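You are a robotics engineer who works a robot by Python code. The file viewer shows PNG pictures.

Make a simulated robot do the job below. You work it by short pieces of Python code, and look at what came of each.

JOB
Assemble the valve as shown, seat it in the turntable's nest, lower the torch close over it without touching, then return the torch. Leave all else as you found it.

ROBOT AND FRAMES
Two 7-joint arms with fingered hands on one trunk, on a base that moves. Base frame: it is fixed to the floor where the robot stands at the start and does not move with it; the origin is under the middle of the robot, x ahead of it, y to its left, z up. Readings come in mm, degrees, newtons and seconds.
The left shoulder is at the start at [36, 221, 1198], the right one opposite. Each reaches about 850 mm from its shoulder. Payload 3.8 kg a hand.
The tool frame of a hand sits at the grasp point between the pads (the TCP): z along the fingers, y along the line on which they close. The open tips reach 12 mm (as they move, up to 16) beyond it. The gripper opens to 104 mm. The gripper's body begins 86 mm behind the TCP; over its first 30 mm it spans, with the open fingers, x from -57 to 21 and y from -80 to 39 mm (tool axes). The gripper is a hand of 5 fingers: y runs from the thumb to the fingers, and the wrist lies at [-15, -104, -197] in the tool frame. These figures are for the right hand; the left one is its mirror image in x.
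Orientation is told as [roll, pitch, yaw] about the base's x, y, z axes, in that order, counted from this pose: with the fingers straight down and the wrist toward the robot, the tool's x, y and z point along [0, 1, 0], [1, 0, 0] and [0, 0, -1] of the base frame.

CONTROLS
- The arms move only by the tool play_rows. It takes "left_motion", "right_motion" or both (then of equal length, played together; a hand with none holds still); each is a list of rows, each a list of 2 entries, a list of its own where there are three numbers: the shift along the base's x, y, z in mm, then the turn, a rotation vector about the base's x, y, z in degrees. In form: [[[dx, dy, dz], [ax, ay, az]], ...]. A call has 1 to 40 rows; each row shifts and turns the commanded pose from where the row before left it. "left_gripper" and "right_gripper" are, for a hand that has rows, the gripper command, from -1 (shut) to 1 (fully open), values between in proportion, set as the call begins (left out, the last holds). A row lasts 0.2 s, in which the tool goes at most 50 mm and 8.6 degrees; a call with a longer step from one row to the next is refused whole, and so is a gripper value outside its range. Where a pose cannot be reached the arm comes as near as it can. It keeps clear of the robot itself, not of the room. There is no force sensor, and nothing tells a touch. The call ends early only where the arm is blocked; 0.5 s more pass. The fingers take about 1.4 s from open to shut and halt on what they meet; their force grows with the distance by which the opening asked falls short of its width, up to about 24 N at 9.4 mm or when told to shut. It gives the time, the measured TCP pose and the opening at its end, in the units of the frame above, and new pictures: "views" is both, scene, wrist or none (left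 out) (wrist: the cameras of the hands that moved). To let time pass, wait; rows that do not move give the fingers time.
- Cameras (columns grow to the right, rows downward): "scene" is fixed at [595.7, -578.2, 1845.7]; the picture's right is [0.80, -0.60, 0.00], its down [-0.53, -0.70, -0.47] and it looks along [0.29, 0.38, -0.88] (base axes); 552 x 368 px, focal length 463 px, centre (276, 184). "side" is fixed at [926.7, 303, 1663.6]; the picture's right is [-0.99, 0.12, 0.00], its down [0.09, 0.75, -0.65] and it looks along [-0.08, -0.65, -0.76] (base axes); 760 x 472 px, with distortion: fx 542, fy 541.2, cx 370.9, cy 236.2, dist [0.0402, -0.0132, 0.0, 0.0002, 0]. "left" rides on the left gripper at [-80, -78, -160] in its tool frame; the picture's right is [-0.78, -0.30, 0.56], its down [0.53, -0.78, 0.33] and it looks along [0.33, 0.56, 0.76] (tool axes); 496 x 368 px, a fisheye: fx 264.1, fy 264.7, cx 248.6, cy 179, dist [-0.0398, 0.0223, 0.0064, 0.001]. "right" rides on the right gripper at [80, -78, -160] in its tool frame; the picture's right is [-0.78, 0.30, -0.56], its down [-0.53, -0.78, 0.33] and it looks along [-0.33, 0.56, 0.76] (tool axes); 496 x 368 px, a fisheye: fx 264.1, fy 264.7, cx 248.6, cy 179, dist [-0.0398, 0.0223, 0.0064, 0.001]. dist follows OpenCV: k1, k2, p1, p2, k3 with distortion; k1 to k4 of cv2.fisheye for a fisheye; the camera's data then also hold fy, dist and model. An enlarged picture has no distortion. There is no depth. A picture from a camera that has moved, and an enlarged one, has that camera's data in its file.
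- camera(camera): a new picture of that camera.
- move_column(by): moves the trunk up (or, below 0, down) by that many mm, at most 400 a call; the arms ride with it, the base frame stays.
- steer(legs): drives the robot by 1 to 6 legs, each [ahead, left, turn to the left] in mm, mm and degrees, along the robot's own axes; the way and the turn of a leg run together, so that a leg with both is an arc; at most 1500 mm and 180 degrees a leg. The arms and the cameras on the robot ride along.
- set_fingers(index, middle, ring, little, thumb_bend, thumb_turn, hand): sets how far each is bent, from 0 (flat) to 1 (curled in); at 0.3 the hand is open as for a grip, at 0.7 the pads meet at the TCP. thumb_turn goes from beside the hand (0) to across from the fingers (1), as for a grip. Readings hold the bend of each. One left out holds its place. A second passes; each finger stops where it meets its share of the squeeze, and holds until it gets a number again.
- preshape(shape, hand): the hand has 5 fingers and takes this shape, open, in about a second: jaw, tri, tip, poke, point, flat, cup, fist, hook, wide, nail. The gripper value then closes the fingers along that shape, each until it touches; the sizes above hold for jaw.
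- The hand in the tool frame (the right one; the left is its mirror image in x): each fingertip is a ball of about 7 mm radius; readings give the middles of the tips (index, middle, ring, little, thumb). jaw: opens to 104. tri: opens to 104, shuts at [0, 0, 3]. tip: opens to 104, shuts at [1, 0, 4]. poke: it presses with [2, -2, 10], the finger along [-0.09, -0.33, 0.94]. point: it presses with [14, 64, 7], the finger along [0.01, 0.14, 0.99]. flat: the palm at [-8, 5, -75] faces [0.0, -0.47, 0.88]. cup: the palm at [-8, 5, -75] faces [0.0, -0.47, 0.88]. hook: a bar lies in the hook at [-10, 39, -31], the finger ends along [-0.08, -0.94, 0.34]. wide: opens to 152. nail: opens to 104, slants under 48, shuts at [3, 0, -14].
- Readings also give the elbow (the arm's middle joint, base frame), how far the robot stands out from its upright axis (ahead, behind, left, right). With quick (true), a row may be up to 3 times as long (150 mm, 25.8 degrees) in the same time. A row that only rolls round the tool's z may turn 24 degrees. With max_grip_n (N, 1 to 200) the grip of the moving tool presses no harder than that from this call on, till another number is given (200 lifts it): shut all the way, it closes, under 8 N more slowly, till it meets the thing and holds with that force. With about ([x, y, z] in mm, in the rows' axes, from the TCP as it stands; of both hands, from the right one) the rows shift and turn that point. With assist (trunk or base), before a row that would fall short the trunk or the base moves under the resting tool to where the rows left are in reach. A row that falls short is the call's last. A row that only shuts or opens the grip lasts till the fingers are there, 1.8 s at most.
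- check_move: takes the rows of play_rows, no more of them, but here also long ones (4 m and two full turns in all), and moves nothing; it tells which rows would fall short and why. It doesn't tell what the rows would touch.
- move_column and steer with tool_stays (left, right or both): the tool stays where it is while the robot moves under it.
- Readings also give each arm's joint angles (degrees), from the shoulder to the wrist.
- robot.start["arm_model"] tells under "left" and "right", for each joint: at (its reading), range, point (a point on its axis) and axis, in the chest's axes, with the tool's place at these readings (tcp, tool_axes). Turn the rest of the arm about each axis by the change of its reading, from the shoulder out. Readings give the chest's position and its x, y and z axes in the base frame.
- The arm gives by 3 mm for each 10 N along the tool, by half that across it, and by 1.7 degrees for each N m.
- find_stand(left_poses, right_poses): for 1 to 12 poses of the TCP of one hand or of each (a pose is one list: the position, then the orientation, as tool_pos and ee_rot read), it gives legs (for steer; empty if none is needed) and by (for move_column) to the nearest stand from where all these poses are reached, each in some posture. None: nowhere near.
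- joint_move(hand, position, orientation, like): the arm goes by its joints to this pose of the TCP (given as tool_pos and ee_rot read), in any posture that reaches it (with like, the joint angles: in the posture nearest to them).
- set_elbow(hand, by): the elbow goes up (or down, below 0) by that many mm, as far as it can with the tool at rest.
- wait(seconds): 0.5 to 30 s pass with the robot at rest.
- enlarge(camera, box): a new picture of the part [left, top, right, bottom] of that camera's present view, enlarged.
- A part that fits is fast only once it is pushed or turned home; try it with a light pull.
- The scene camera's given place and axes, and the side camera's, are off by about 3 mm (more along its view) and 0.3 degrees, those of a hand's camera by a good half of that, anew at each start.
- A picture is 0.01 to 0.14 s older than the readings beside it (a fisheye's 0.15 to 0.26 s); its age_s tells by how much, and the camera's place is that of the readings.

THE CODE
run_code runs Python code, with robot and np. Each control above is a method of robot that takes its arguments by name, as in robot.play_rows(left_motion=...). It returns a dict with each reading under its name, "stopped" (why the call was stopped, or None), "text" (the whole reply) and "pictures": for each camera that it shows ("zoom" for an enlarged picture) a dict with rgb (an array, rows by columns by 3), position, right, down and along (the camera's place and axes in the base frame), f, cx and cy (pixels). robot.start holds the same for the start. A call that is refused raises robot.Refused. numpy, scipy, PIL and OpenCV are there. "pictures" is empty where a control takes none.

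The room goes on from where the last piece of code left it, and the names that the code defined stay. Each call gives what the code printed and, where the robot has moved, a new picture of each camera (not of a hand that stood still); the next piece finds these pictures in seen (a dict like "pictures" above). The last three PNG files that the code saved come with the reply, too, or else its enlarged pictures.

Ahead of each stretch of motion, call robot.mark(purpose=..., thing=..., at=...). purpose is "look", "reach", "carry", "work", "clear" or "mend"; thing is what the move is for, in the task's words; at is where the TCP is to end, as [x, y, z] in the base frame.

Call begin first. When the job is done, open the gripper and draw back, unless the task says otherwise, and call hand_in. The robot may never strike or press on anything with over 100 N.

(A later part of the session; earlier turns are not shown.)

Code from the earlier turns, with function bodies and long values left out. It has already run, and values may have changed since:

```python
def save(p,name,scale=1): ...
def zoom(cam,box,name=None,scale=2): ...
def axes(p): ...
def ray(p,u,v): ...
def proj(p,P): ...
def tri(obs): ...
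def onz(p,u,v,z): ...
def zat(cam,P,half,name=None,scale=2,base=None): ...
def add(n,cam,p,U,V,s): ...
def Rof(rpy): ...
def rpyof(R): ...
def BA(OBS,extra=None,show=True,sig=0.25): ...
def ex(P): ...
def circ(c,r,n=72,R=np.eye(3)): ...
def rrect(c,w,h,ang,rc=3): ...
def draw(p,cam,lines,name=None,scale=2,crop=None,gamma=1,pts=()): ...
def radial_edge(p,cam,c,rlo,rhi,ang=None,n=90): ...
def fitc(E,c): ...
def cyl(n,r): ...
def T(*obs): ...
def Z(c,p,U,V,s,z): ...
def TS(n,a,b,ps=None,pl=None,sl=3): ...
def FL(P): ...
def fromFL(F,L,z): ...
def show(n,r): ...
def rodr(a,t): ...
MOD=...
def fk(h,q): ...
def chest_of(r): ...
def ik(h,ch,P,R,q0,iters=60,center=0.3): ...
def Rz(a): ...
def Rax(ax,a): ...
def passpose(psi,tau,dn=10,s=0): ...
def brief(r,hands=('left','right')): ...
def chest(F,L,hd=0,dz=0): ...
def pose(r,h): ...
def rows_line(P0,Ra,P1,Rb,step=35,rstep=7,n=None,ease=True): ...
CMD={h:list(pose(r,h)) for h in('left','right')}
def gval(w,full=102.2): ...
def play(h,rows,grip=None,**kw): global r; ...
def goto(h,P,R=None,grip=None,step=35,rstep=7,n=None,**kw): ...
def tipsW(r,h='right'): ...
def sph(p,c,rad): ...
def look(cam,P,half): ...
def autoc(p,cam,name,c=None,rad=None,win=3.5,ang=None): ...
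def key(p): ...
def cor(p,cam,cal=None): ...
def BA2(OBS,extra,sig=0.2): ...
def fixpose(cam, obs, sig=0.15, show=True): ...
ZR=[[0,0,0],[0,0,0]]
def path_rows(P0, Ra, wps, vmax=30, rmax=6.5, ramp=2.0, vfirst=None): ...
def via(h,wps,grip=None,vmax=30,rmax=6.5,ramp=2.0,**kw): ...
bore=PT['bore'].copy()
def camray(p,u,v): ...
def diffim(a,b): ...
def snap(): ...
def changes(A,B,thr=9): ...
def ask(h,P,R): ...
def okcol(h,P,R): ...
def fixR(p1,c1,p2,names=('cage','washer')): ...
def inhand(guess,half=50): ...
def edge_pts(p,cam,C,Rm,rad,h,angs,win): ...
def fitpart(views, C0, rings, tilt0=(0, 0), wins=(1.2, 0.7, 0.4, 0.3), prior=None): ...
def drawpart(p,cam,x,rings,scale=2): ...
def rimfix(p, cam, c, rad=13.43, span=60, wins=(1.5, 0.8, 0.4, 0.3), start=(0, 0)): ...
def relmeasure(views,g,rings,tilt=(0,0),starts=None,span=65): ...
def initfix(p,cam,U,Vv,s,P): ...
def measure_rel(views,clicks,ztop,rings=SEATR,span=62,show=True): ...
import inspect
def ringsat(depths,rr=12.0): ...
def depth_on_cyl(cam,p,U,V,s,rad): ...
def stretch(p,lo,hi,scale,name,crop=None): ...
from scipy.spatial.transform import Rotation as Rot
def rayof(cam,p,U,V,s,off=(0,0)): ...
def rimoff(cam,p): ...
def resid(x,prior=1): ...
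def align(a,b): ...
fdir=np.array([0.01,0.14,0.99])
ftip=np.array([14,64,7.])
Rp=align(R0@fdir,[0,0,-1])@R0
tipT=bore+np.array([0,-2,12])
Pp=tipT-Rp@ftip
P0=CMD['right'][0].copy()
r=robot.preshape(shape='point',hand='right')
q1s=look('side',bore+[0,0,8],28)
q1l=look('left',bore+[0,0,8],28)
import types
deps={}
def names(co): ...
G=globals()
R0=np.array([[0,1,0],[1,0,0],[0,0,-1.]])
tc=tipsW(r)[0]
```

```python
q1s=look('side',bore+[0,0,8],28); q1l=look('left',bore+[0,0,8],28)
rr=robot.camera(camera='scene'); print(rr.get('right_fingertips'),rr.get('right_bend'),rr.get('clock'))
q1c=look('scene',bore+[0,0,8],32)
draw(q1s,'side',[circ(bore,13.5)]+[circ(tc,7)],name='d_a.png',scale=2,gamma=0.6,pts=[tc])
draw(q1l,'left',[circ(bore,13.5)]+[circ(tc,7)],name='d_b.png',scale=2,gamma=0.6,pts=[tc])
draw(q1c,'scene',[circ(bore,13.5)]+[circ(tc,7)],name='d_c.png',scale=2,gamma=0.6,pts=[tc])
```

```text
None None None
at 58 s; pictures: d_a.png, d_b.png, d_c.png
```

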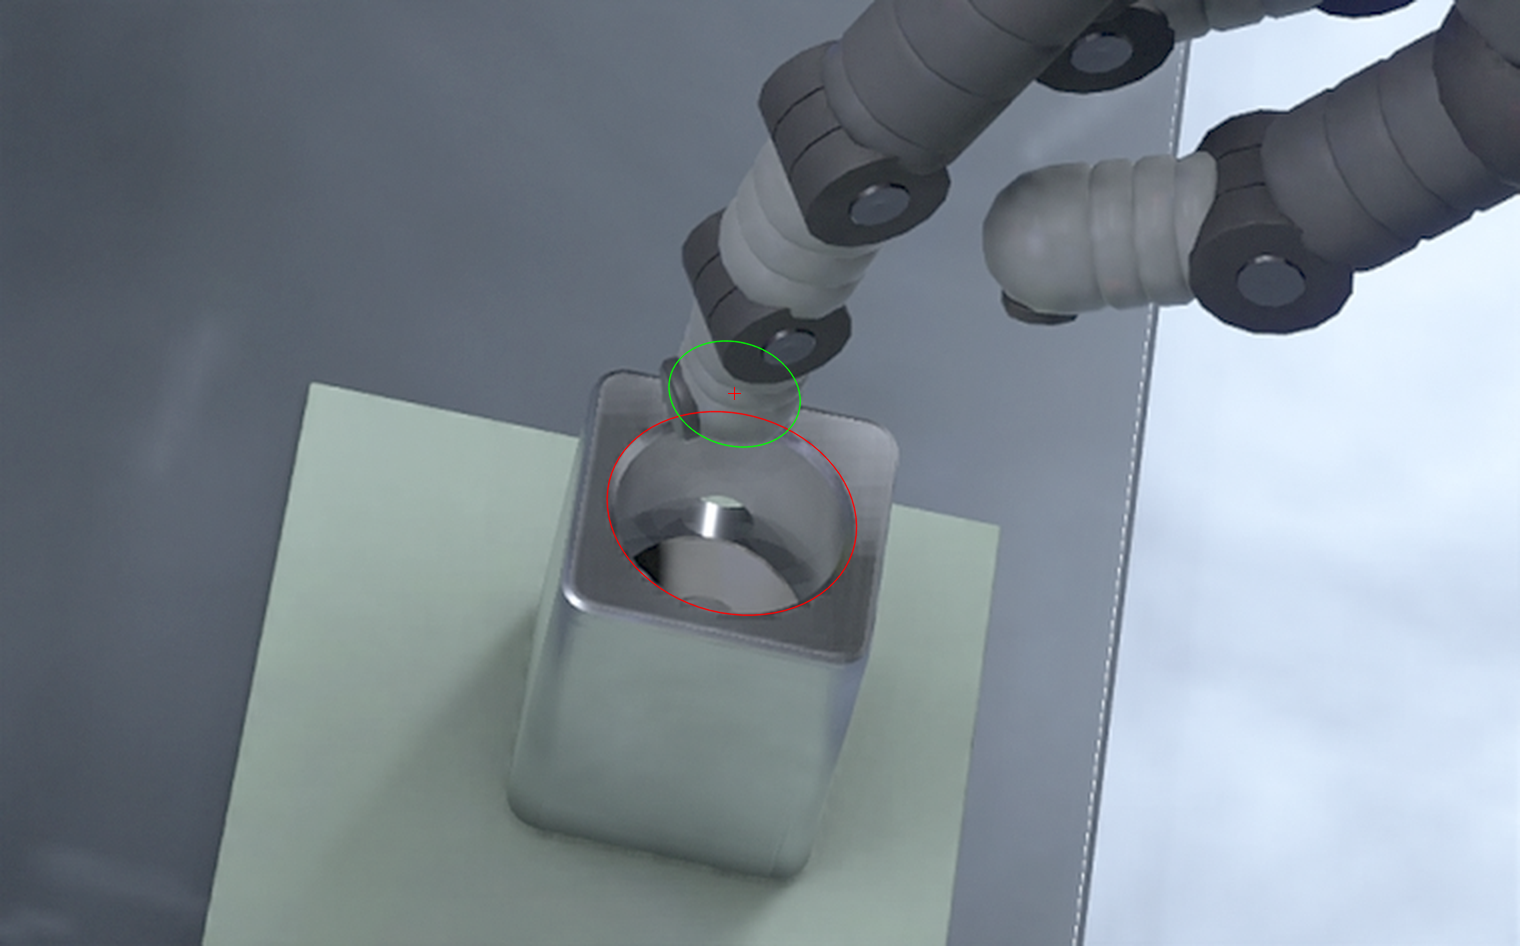

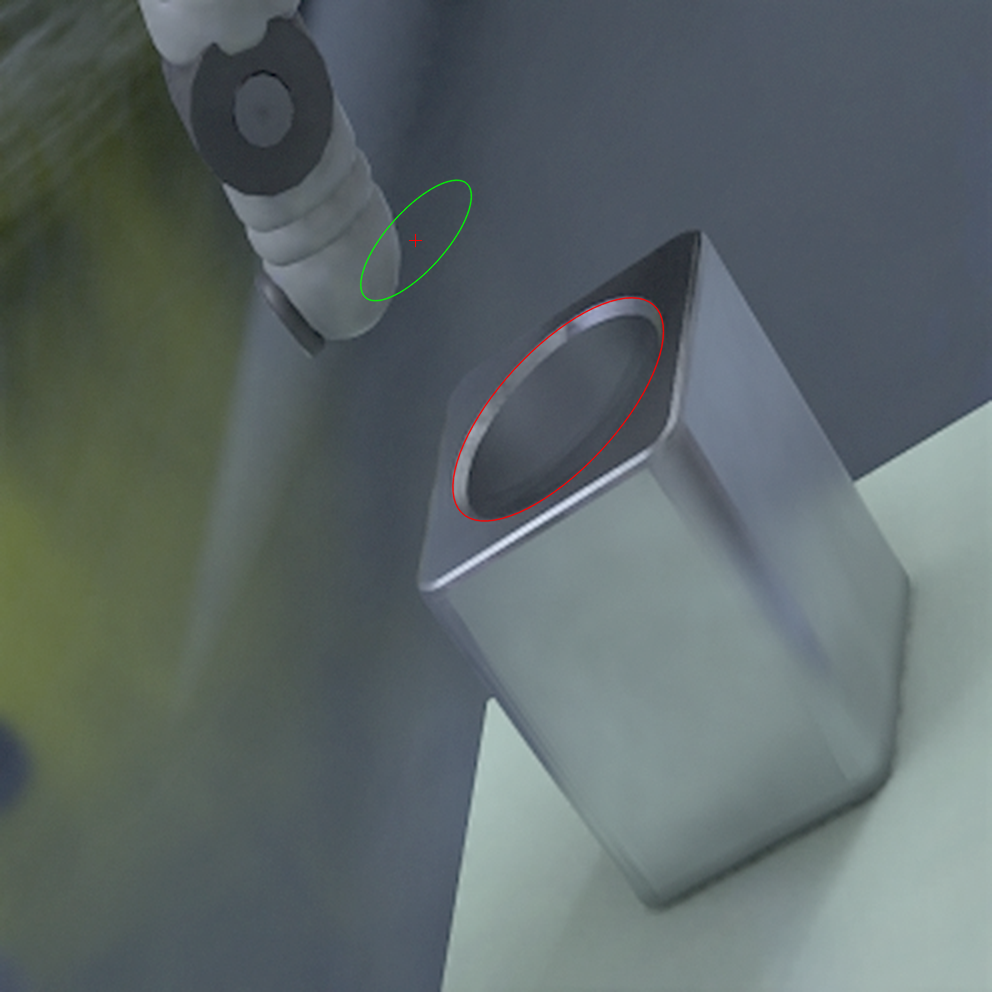

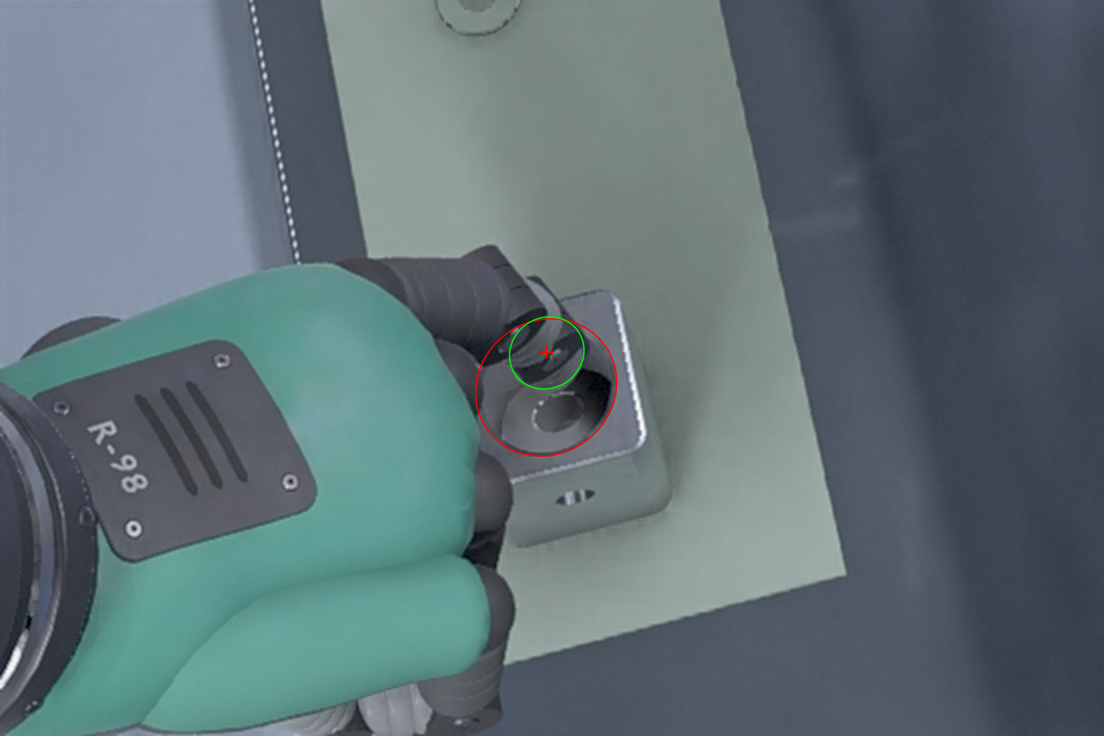

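```python
robot.mark(purpose='mend',thing='white seat',at=[586.6,-249.8,831])
rows=[[[-1.5,0,-5],[0,0,0]],[[-1,0,-8],[0,0,0]],[[0,0,-8],[0,0,0]],[[0,0,-6],[0,0,0]]]+[[[0,0,-3],[0,0,0]]]*3+[[[0,0,-2],[0,0,0]]]*3
r=play('right',rows,None)
print(tipsW(r)[[0,4]], r['right_bend'])
q2s=look('side',bore+[0,0,0],28); q2l=look('left',bore+[0,0,0],28)
```

```text
t 60.2 stop None | cmd [ 586.6  -249.77  831.38] [-0.58  8.05 -4.04] | read [ 588.6 -248.4  834.4] [-0.3, 6.7, -3.7] gap 0.0
 tips [[15.4, 65.1, -0.8], [-10.0, -6.9, -56.9], [-25.4, -9.8, -62.3], [-37.3, -9.7, -66.5], [17.8, 30.9, -26.9]] q [-2.7, 53.1, -39.3, 118.6, 18.3, -53.2, 36.5]
[[ 654.2  -237.21  827.52]
 [ 623.5  -232.68  857.42]] [0.27, 1.0, 1.0, 1.0, 0.99, 0.87]
at 60 s; pictures: scene, right, side, 359_zoom.png, 361_zoom.png
```

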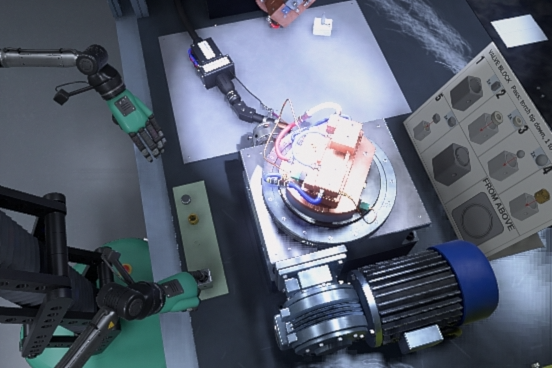

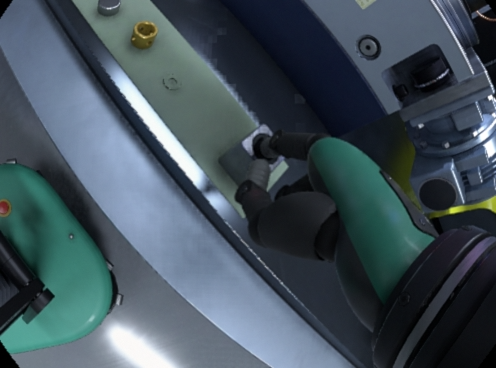

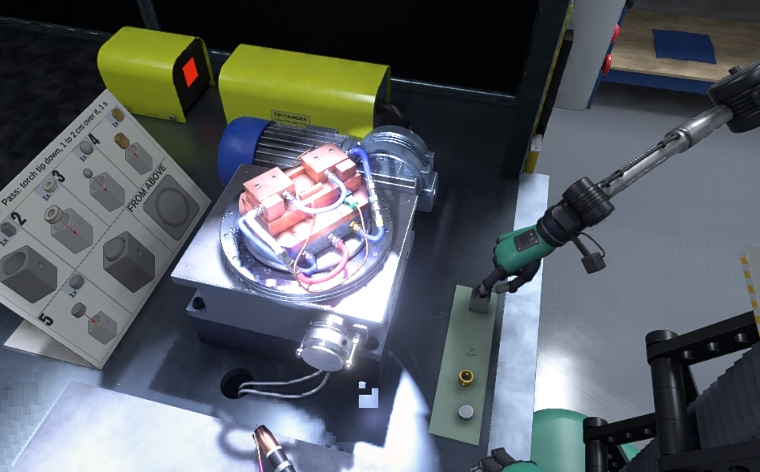

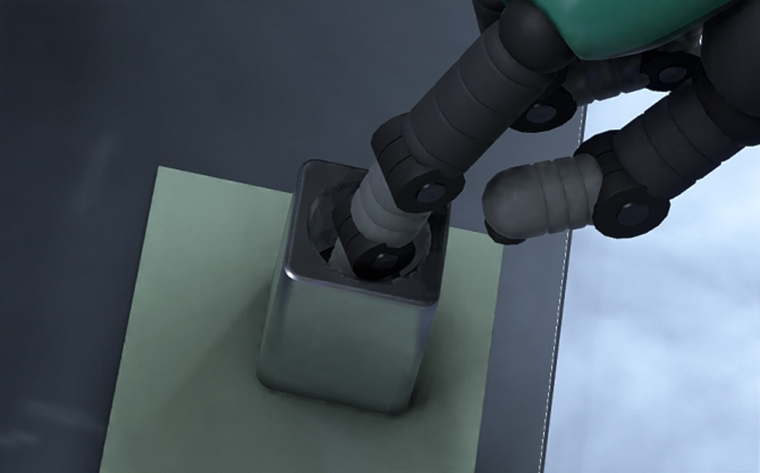

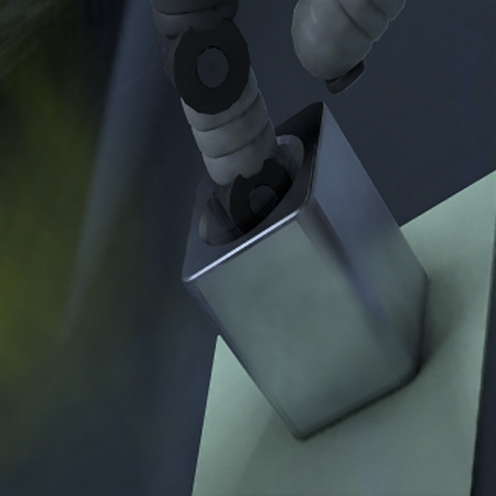

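```python
q3s=look('side',bore-[0,0,8],14); q3c=look('scene',bore-[0,0,8],16); q3r=look('right',bore-[0,0,8],18)
nT=Rot.from_rotvec(np.radians([-27,2.3,0])).as_matrix()
def seatmodels():
    return [circ(bore,13.5),circ(bore+[0.12,1.32,-22.9],11.8,R=nT),circ(bore+[0,0,-26],11.8),circ(bore+[0.12,1.32,-22.9],5.1,R=nT),circ(bore+[0,0,-26],5.1)]
draw(q3s,'side',seatmodels(),name='d_a.png',scale=2,gamma=0.45)
draw(q3c,'scene',seatmodels(),name='d_b.png',scale=2,gamma=0.45)
draw(q3r,'right',seatmodels(),name='d_c.png',scale=2,gamma=0.45)
```

```text
at 60 s; pictures: d_a.png, d_b.png, d_c.png
```

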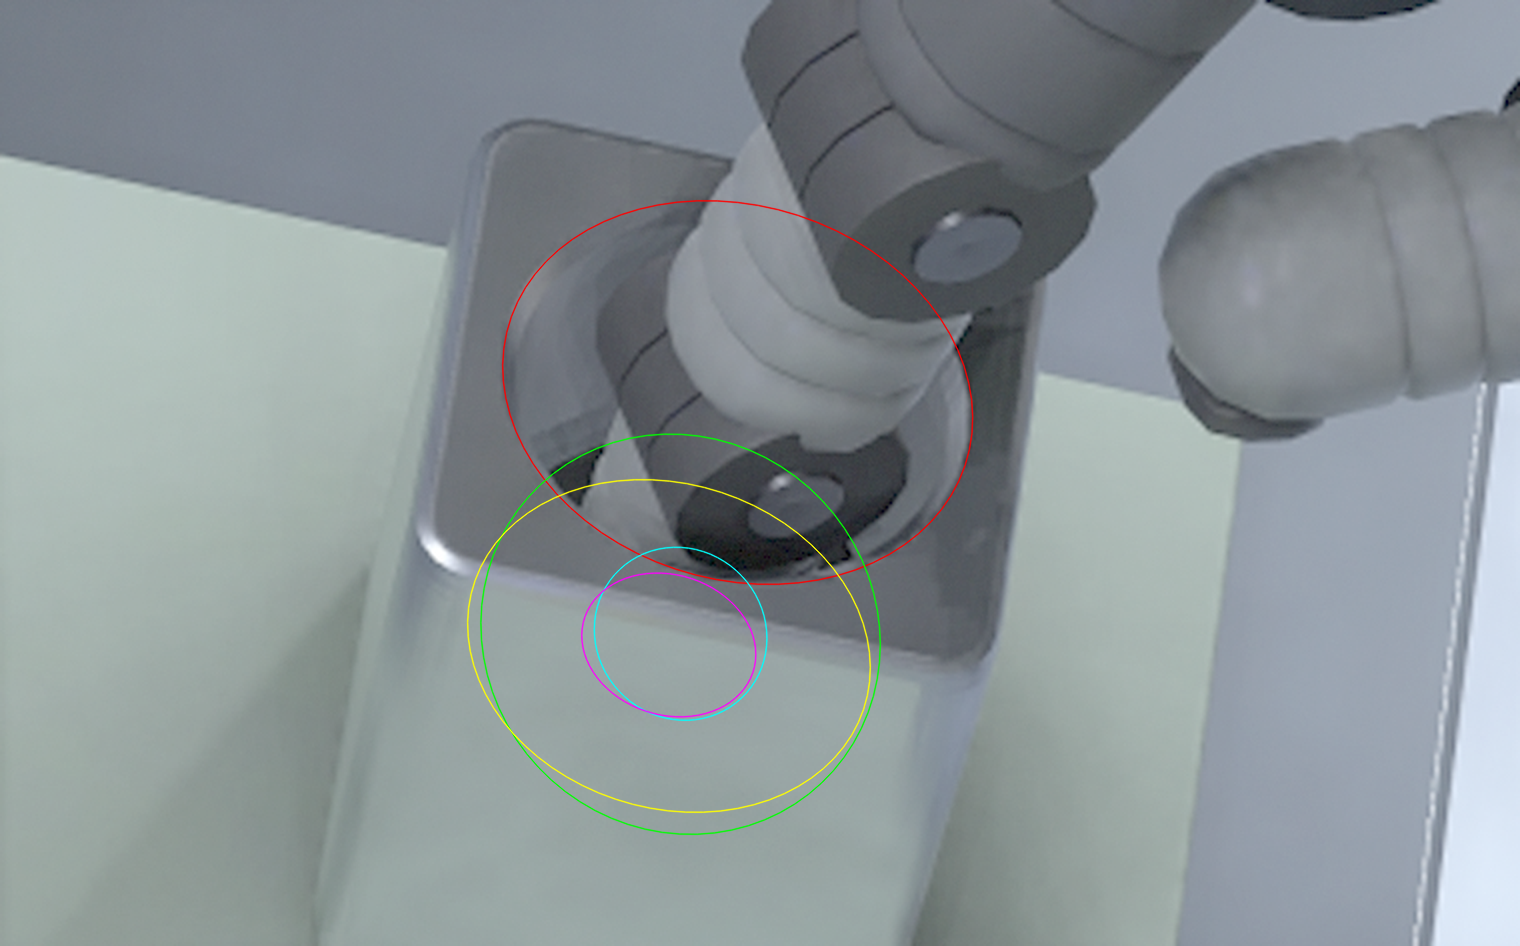

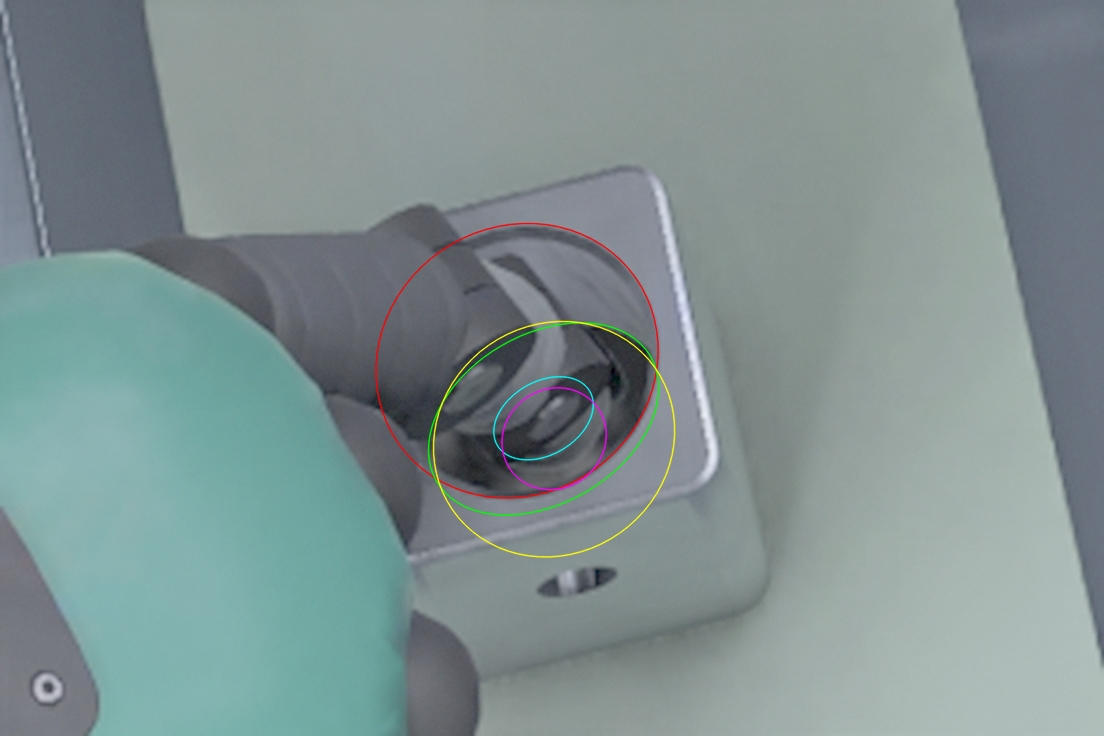

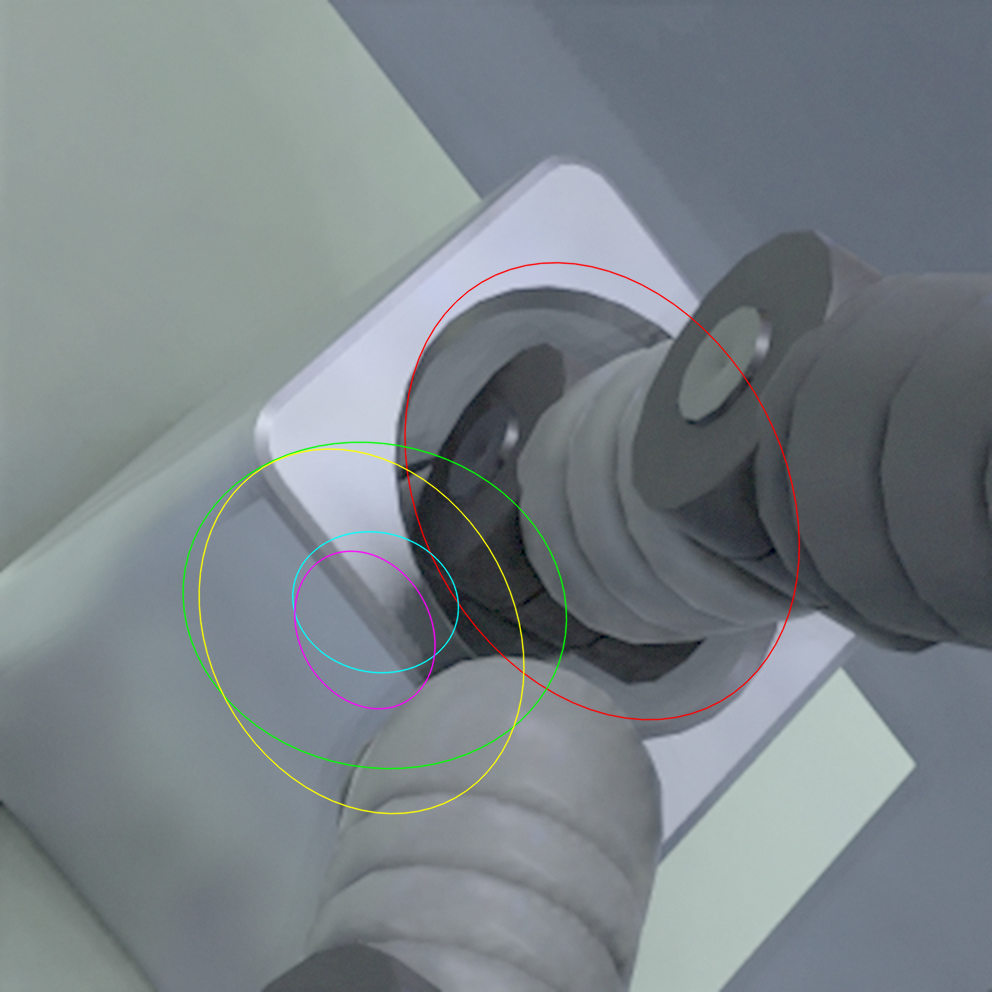

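```python
TIPC=np.array([14.6,64.7,-1.5])
Rq=Rot.from_rotvec(np.radians([-12,0,0])).as_matrix()@Rp
def tip2tcp(t,R): return np.array(t,float)-R@TIPC
tA=bore+np.array([-0.6,-4.6,-8.0]); tB=tA+[0,-0.6,-11.5]
print(rpyof(Rq),ask('right',tip2tcp(tB,Rq),Rq))
robot.mark(purpose='mend',thing='white seat',at=[float(v) for v in tip2tcp(tB,Rq)])
t0=CMD['right'][0]+CMD['right'][1]@TIPC; print(t0)
def Rint(Ra,Rb,f): return Rot.from_rotvec(Rot.from_matrix(Rb@Ra.T).as_rotvec()*f).as_matrix()@Ra
def rows_from(h,poses):
    Pc,Rc=CMD[h][0].copy(),CMD[h][1].copy(); out=[]
    for Pn,Rn in poses:
        out.append([[float(v) for v in Pn-Pc],[float(v) for v in np.degrees(Rot.from_matrix(Rn@Rc.T).as_rotvec())]]); Pc,Rc=Pn,Rn
    return out
seq=[(t0+[0,0,6],0),(t0+[0,0,12],0.1),(tA+[0.3,2,1],0.4),(tA+[0,1,1],0.75),(tA,1),(tA+[0,0,-2.5],1),(tA+[0,-0.1,-5],1),(tA+[0,-0.3,-7.5],1),(tA+[0,-0.5,-9.5],1),(tB,1)]
poses=[(tip2tcp(t,Rint(Rp,Rq,f)),Rint(Rp,Rq,f)) for t,f in seq]
r=play('right',rows_from('right',poses),None)
print(tipsW(r)[0]-bore, r['right_bend'])
q3s=look('side',bore-[0,0,8],14); q3c=look('scene',bore-[0,0,8],16)
draw(q3s,'side',seatmodels(),name='d_a.png',scale=2,gamma=0.45)
draw(q3c,'scene',seatmodels(),name='d_b.png',scale=2,gamma=0.45)
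```

```text
[-12.64   7.03  -5.63] every row is in reach
[ 651.73 -239.72  823.66]
t 62.7 stop None | cmd [ 586.58 -251.7   835.49] [-12.64   7.03  -5.63] | read [ 586.8 -250.9  839.7] [-12.3, 6.0, -5.2] gap 95.9
 tips [[12.9, 63.7, -1.2], [-10.0, -6.9, -56.9], [-25.4, -9.8, -62.3], [-37.3, -9.7, -66.5], [17.8, 30.9, -26.9]] q [-1.1, 49.3, -44.5, 120.9, 2.3, -64.3, 39.9]
[ -1.41  -5.55 -13.87] [0.28, 1.0, 1.0, 1.0, 0.99, 0.87]
at 63 s; pictures: scene, right, side, d_a.png, d_b.png
```

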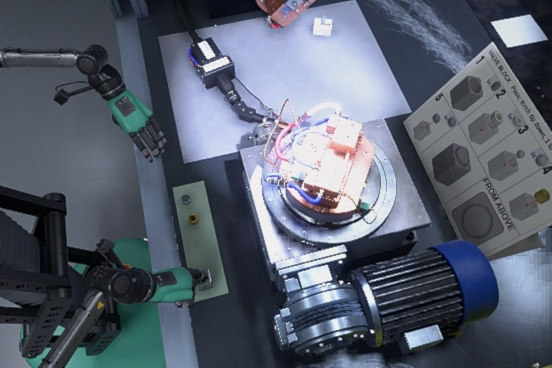

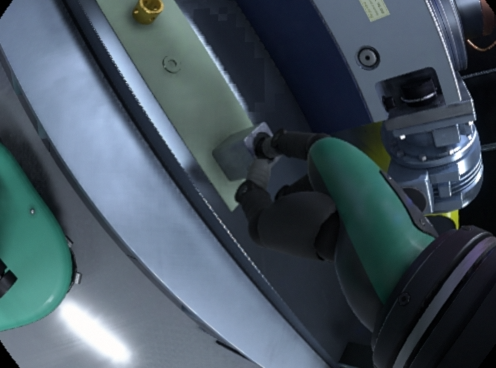

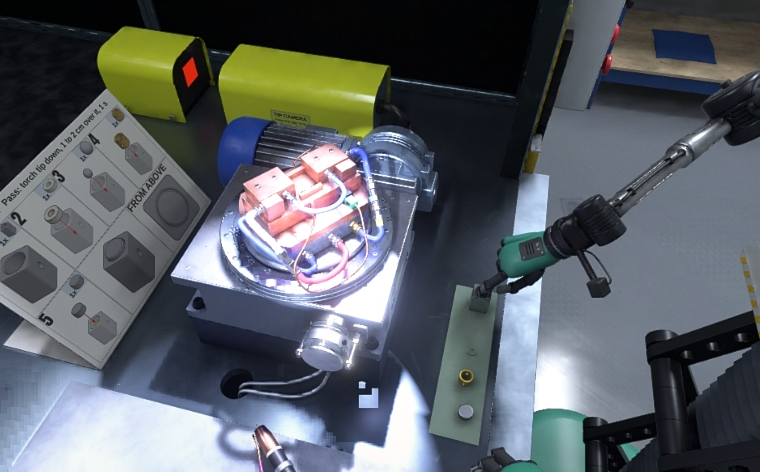

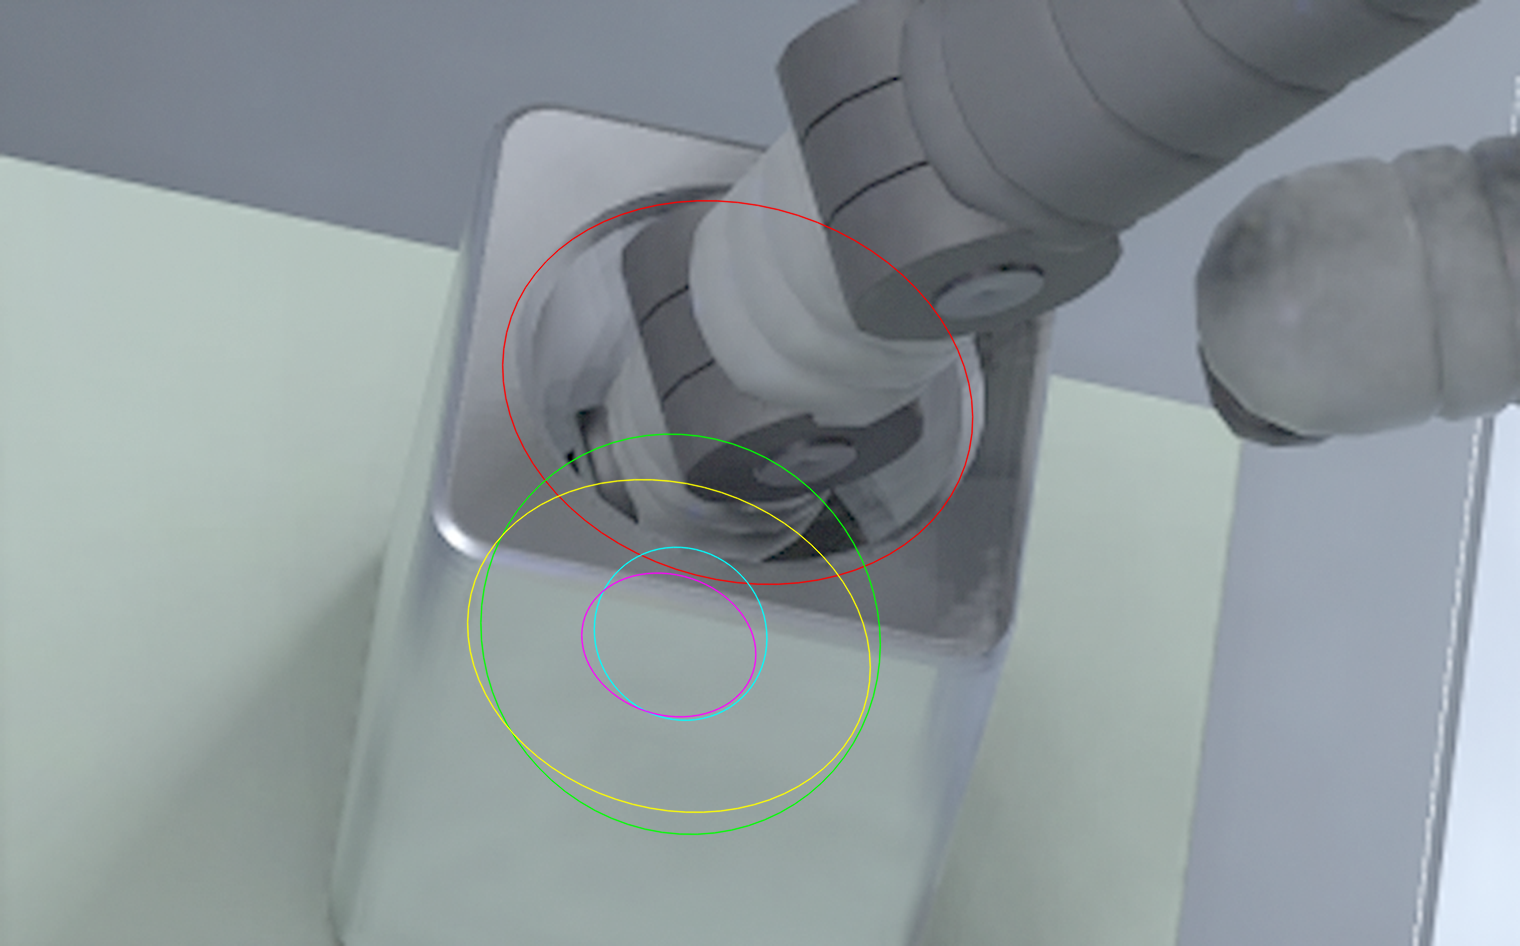

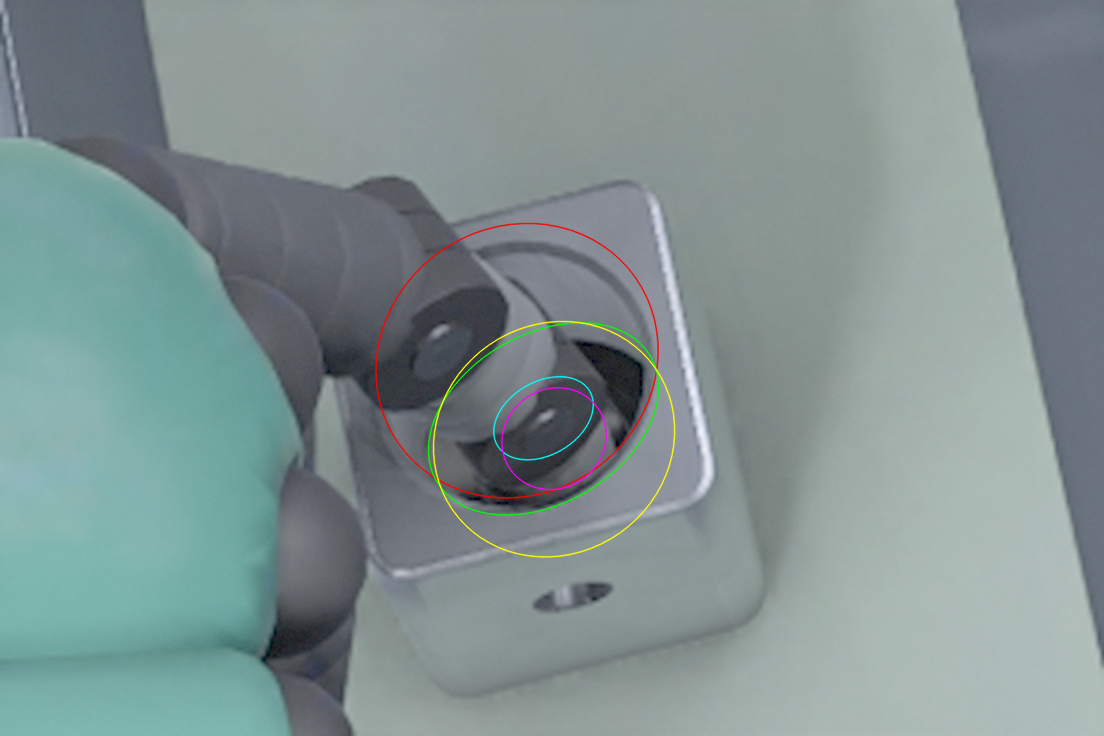

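```python
r=play('right',[[[-0.3,0.3,-2],[0,0,0]]]*3+[ZR],None)
print(tipsW(r)[0]-bore, r['right_bend'])
```

```text
t 64.0 stop None | cmd [ 585.68 -250.8   829.49] [-12.64   7.03  -5.63] | read [ 587.3 -250.8  834.9] [-12.4, 5.3, -5.0] gap 0.0
 tips [[16.3, 66.2, -1.3], [-10.0, -6.9, -56.9], [-25.4, -9.8, -62.3], [-37.3, -9.7, -66.5], [17.8, 30.9, -26.9]] q [-1.5, 49.0, -44.6, 120.2, 1.3, -63.0, 40.3]
[  1.87  -2.12 -18.78] [0.26, 1.0, 1.0, 1.0, 0.99, 0.87]
at 64 s; pictures: scene, right, side
```

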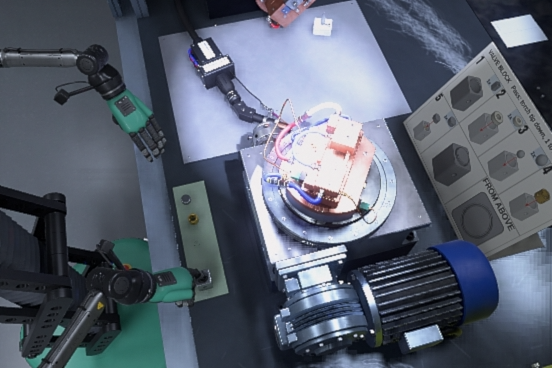

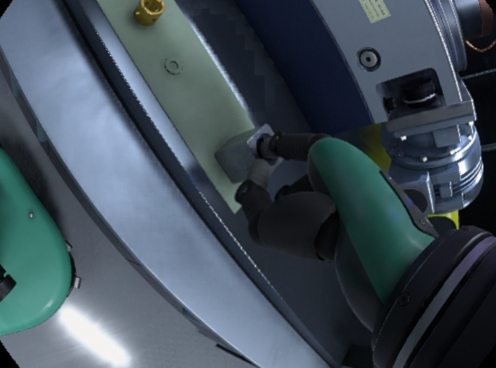

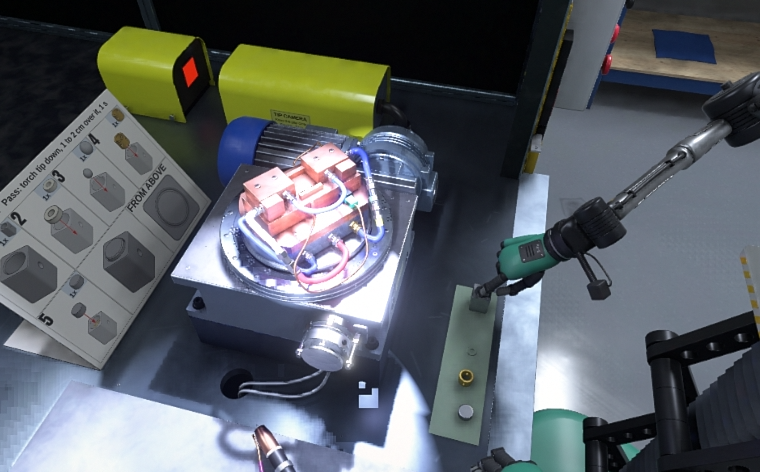

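```python
q3s=look('side',bore-[0,0,8],14); q3c=look('scene',bore-[0,0,8],16); q3r=look('right',bore-[0,0,8],18)
bore0=bore.copy()
bore=bore0+[-1.2,-1.0,0]
draw(q3s,'side',seatmodels(),name='d_a.png',scale=2,gamma=0.45)
draw(q3c,'scene',seatmodels(),name='d_b.png',scale=2,gamma=0.45)
draw(q3r,'right',seatmodels(),name='d_c.png',scale=2,gamma=0.45)
```

```text
at 64 s; pictures: d_a.png, d_b.png, d_c.png
```

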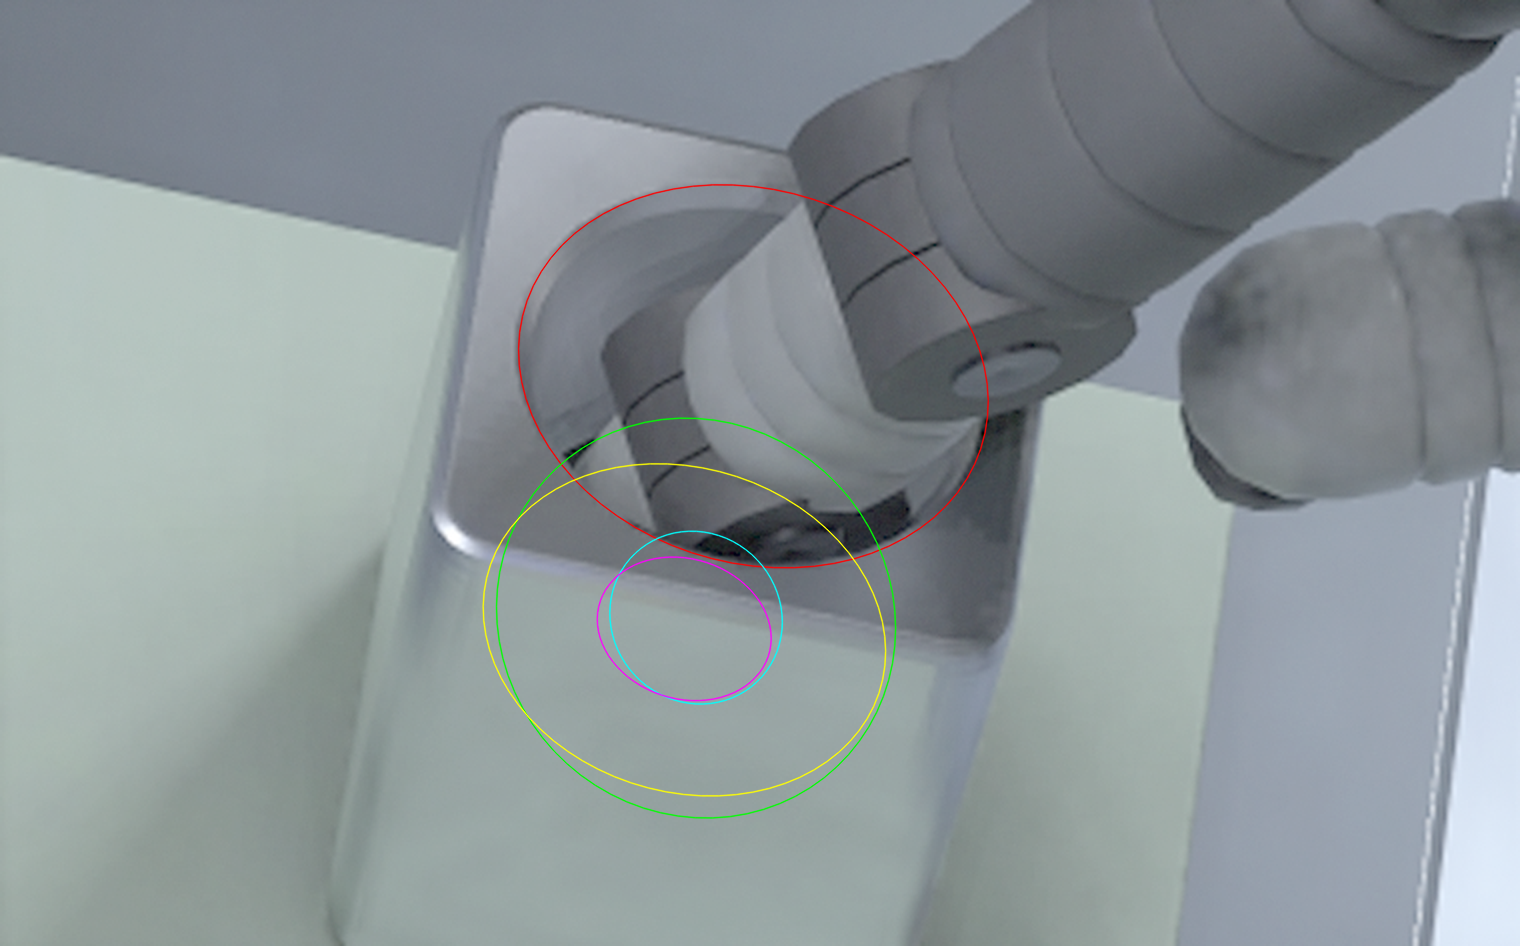

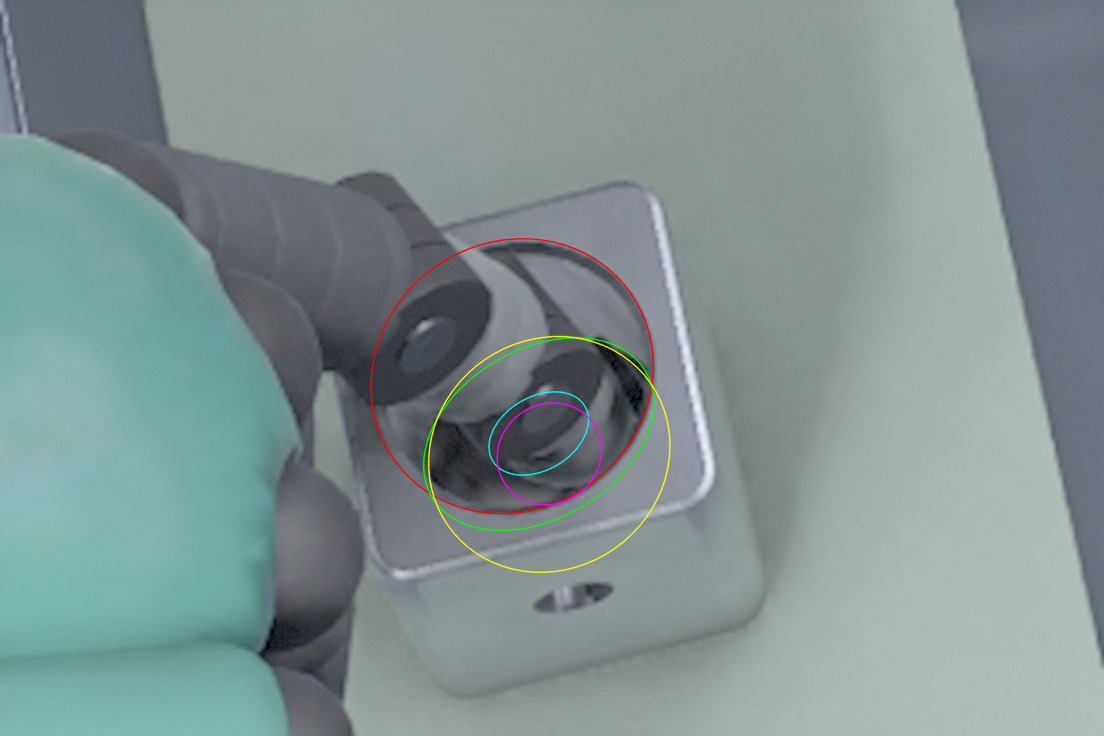

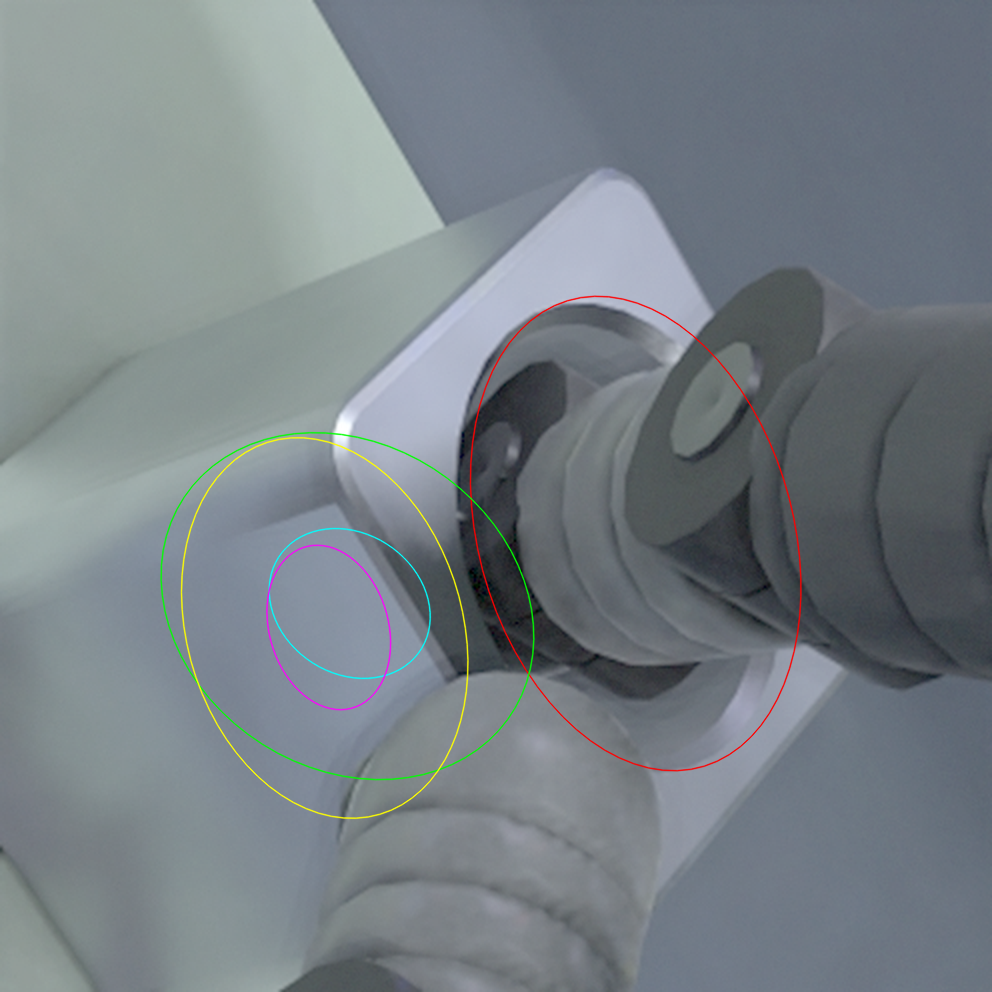

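```python
def Rpoint(yaw,lean,side=0):
    # finger vertical, then leaned so that its tip points back toward the palm side by 'lean'
    Rb=Rof([0,0,0]); Rb=align(Rb@fdir,[0,0,-1])@Rb
    return Rz(yaw)@Rot.from_rotvec(np.radians([side,0,0])).as_matrix()@Rot.from_rotvec(np.radians([0,lean,0])).as_matrix()@Rb
print(Rz(90))
for yaw in (40,55,70,85):
    for lean in (0,8):
        R_=Rpoint(yaw,lean); t=bore+[0,-4.8,-22]
        P_=tip2tcp(t,R_)
        try: q=ik('right',chest_of(r),P_,R_,np.array(r['right_joint angles']))
        except Exception as e: q=e
        print(yaw,lean,np.round(R_@fdir,2),np.round(P_),ask('right',P_,R_),q)
print(MOD['right'] if 'right' in MOD else MOD.keys())
```

```text
[[ 0. -1.  0.]
 [ 1.  0.  0.]
 [ 0.  0.  1.]]
40 0 [ 0. -0. -1.] [ 611. -297.  831.] every row is in reach (array([ 21.38,  59.82, -54.7 , 101.63,  69.57, -43.43, -32.66]), np.float64(3.008111965306117e-13), np.float64(42.37230578780303), array([[ 309.35, -101.97, 1323.24],
       [ 284.07, -166.17, 1323.28],
       [ 270.89, -242.34, 1282.21],
       [ 266.2 , -417.43, 1172.72],
       [ 361.31, -414.25, 1119.61],
       [ 561.57, -355.07, 1041.14],
       [ 582.25, -338.35,  993.07]]))
40 8 [-0.11 -0.09 -0.99] [ 613. -295.  840.] every row is in reach (array([ 25.  ,  56.37, -55.32, 102.44,  61.76, -54.71, -25.04]), np.float64(2.334526263003413e-13), np.float64(41.56496551849074), array([[ 309.35, -101.97, 1323.24],
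       [ 284.07, -166.17, 1323.28],
       [ 276.01, -241.36, 1279.2 ],
       [ 284.08, -413.04, 1164.62],
       [ 382.74, -404.3 , 1119.16],
       [ 585.83, -334.72, 1058.5 ],
       [ 601.19, -322.46, 1007.2 ]]))
55 0 [ 0.  0. -1.] [ 626. -305.  831.] every row is in reach (array([ 26.35,  55.48, -55.05,  93.8 ,  80.35, -51.42, -55.67]), np.float64(1.5459637998535078e-13), np.float64(50.20443627354216), array([[ 309.35, -101.97, 1323.24],
       [ 284.07, -166.17, 1323.28],
       [ 277.71, -241.21, 1278.67],
       [ 290.07, -412.38, 1163.71],
       [ 386.86, -417.27, 1113.86],
       [ 593.37, -374.46, 1041.14],
       [ 609.01, -352.95,  993.07]]))
55 8 [-0.08 -0.11 -0.99] [ 627. -304.  840.] every row is in reach (array([ 30.66,  53.65, -58.21,  96.2 ,  70.35, -58.18, -45.17]), np.float64(1.7241633387253626e-13), np.float64(47.80026043014925), array([[ 309.35, -101.97, 1323.24],
       [ 284.07, -166.17, 1323.29],
       [ 282.44, -241.33, 1278.45],
       [ 305.97, -411.59, 1163.88],
       [ 405.35, -408.2 , 1119.28],
       [ 611.53, -348.52, 1058.5 ],
       [ 623.19, -332.71, 1007.2 ]]))
70 0 [ 0. -0. -1.] [ 643. -309.  831.] every row is in reach (array([ 32.04,  50.04, -56.54,  85.36,  85.6 , -60.7 , -73.83]), np.float64(3.677595950044076e-13), np.float64(54.29793736467016), array([[ 309.35, -101.97, 1323.24],
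       [ 284.07, -166.17, 1323.29],
       [ 286.79, -239.39, 1275.39],
       [ 320.97, -404.27, 1155.76],
       [ 418.62, -415.2 , 1108.61],
       [ 629.09, -384.95, 1041.15],
       [ 638.63, -360.13,  993.08]]))
70 8 [-0.05 -0.13 -0.99] [ 643. -308.  840.] every row is in reach (array([ 36.37,  49.93, -61.55,  89.64,  76.35, -63.03, -63.1 ]), np.float64(1.493062620458539e-13), np.float64(51.972683389476224), array([[ 309.35, -101.97, 1323.24],
       [ 284.07, -166.17, 1323.29],
       [ 290.18, -240.6 , 1277.63],
       [ 331.97, -407.24, 1162.94],
       [ 431.77, -407.72, 1119.14],
       [ 639.92, -355.2 , 1058.5 ],
       [ 647.09, -336.91, 1007.2 ]]))
85 0 [ 0.  0. -1.] [ 660. -309.  831.] every row is in reach (array([ 38.89,  44.39, -60.63,  76.7 ,  88.51, -68.86, -89.18]), np.float64(4.2511211090320785e-13), np.float64(46.1400477801205), array([[ 309.35, -101.97, 1323.24],
       [ 284.07, -166.17, 1323.29],
       [ 297.71, -237.38, 1274.24],
       [ 357.22, -394.74, 1154.4 ],
       [ 454.8 , -409.21, 1108.08],
       [ 666.32, -385.84, 1041.15],
       [ 669.1 , -359.4 ,  993.08]]))
85 8 [-0.01 -0.14 -0.99] [ 660. -308.  840.] every row is in reach (array([ 42.07,  45.65, -65.67,  83.13,  80.39, -68.05, -79.08]), np.float64(1.888549314656575e-13), np.float64(46.950906589077036), array([[ 309.35, -101.97, 1323.24],
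       [ 284.07, -166.17, 1323.29],
       [ 298.85, -239.3 , 1277.5 ],
       [ 360.57, -400.49, 1164.04],
       [ 460.41, -403.17, 1120.42],
       [ 669.07, -354.3 , 1058.51],
       [ 671.26, -334.78, 1007.2 ]]))
{'at': array([ -3.98, 146.35, -34.04, 122.23,  57.34,   5.82,  76.61]), 'pt': array([[  39.7, -152. ,    0.3],
       [  39.7, -221. ,    0.3],
       [  44.8, -269.5,   73. ],
       [  80.4, -396.6,  231.9],
       [ 162.8, -428.1,  167.9],
       [ 307.9, -450.2,   -0.1],
       [ 344.8, -450.2,  -40.8]]), 'ax': array([[ 0.  , -1.  ,  0.  ],
       [-1.  ,  0.  ,  0.07],
       [ 0.06, -0.55,  0.83],
       [ 0.59,  0.69,  0.42],
       [ 0.65, -0.1 , -0.75],
       [ 0.72, -0.23,  0.65],
       [ 0.67, -0.  , -0.74]]), 'tcp': array([ 429.6, -435.2, -187.1]), 'R': array([[ 0.  ,  1.  ,  0.09],
       [ 1.  ,  0.  , -0.  ],
       [-0.  ,  0.09, -1.  ]]), 'rng': array([[ -66.,  170.],
       [ -23.,  147.],
       [-147.,  147.],
       [   2.,  144.],
       [-164.,  164.],
       [-115.,  115.],
       [-172.,  172.]])}
at 64 s; pictures: scene, side
```

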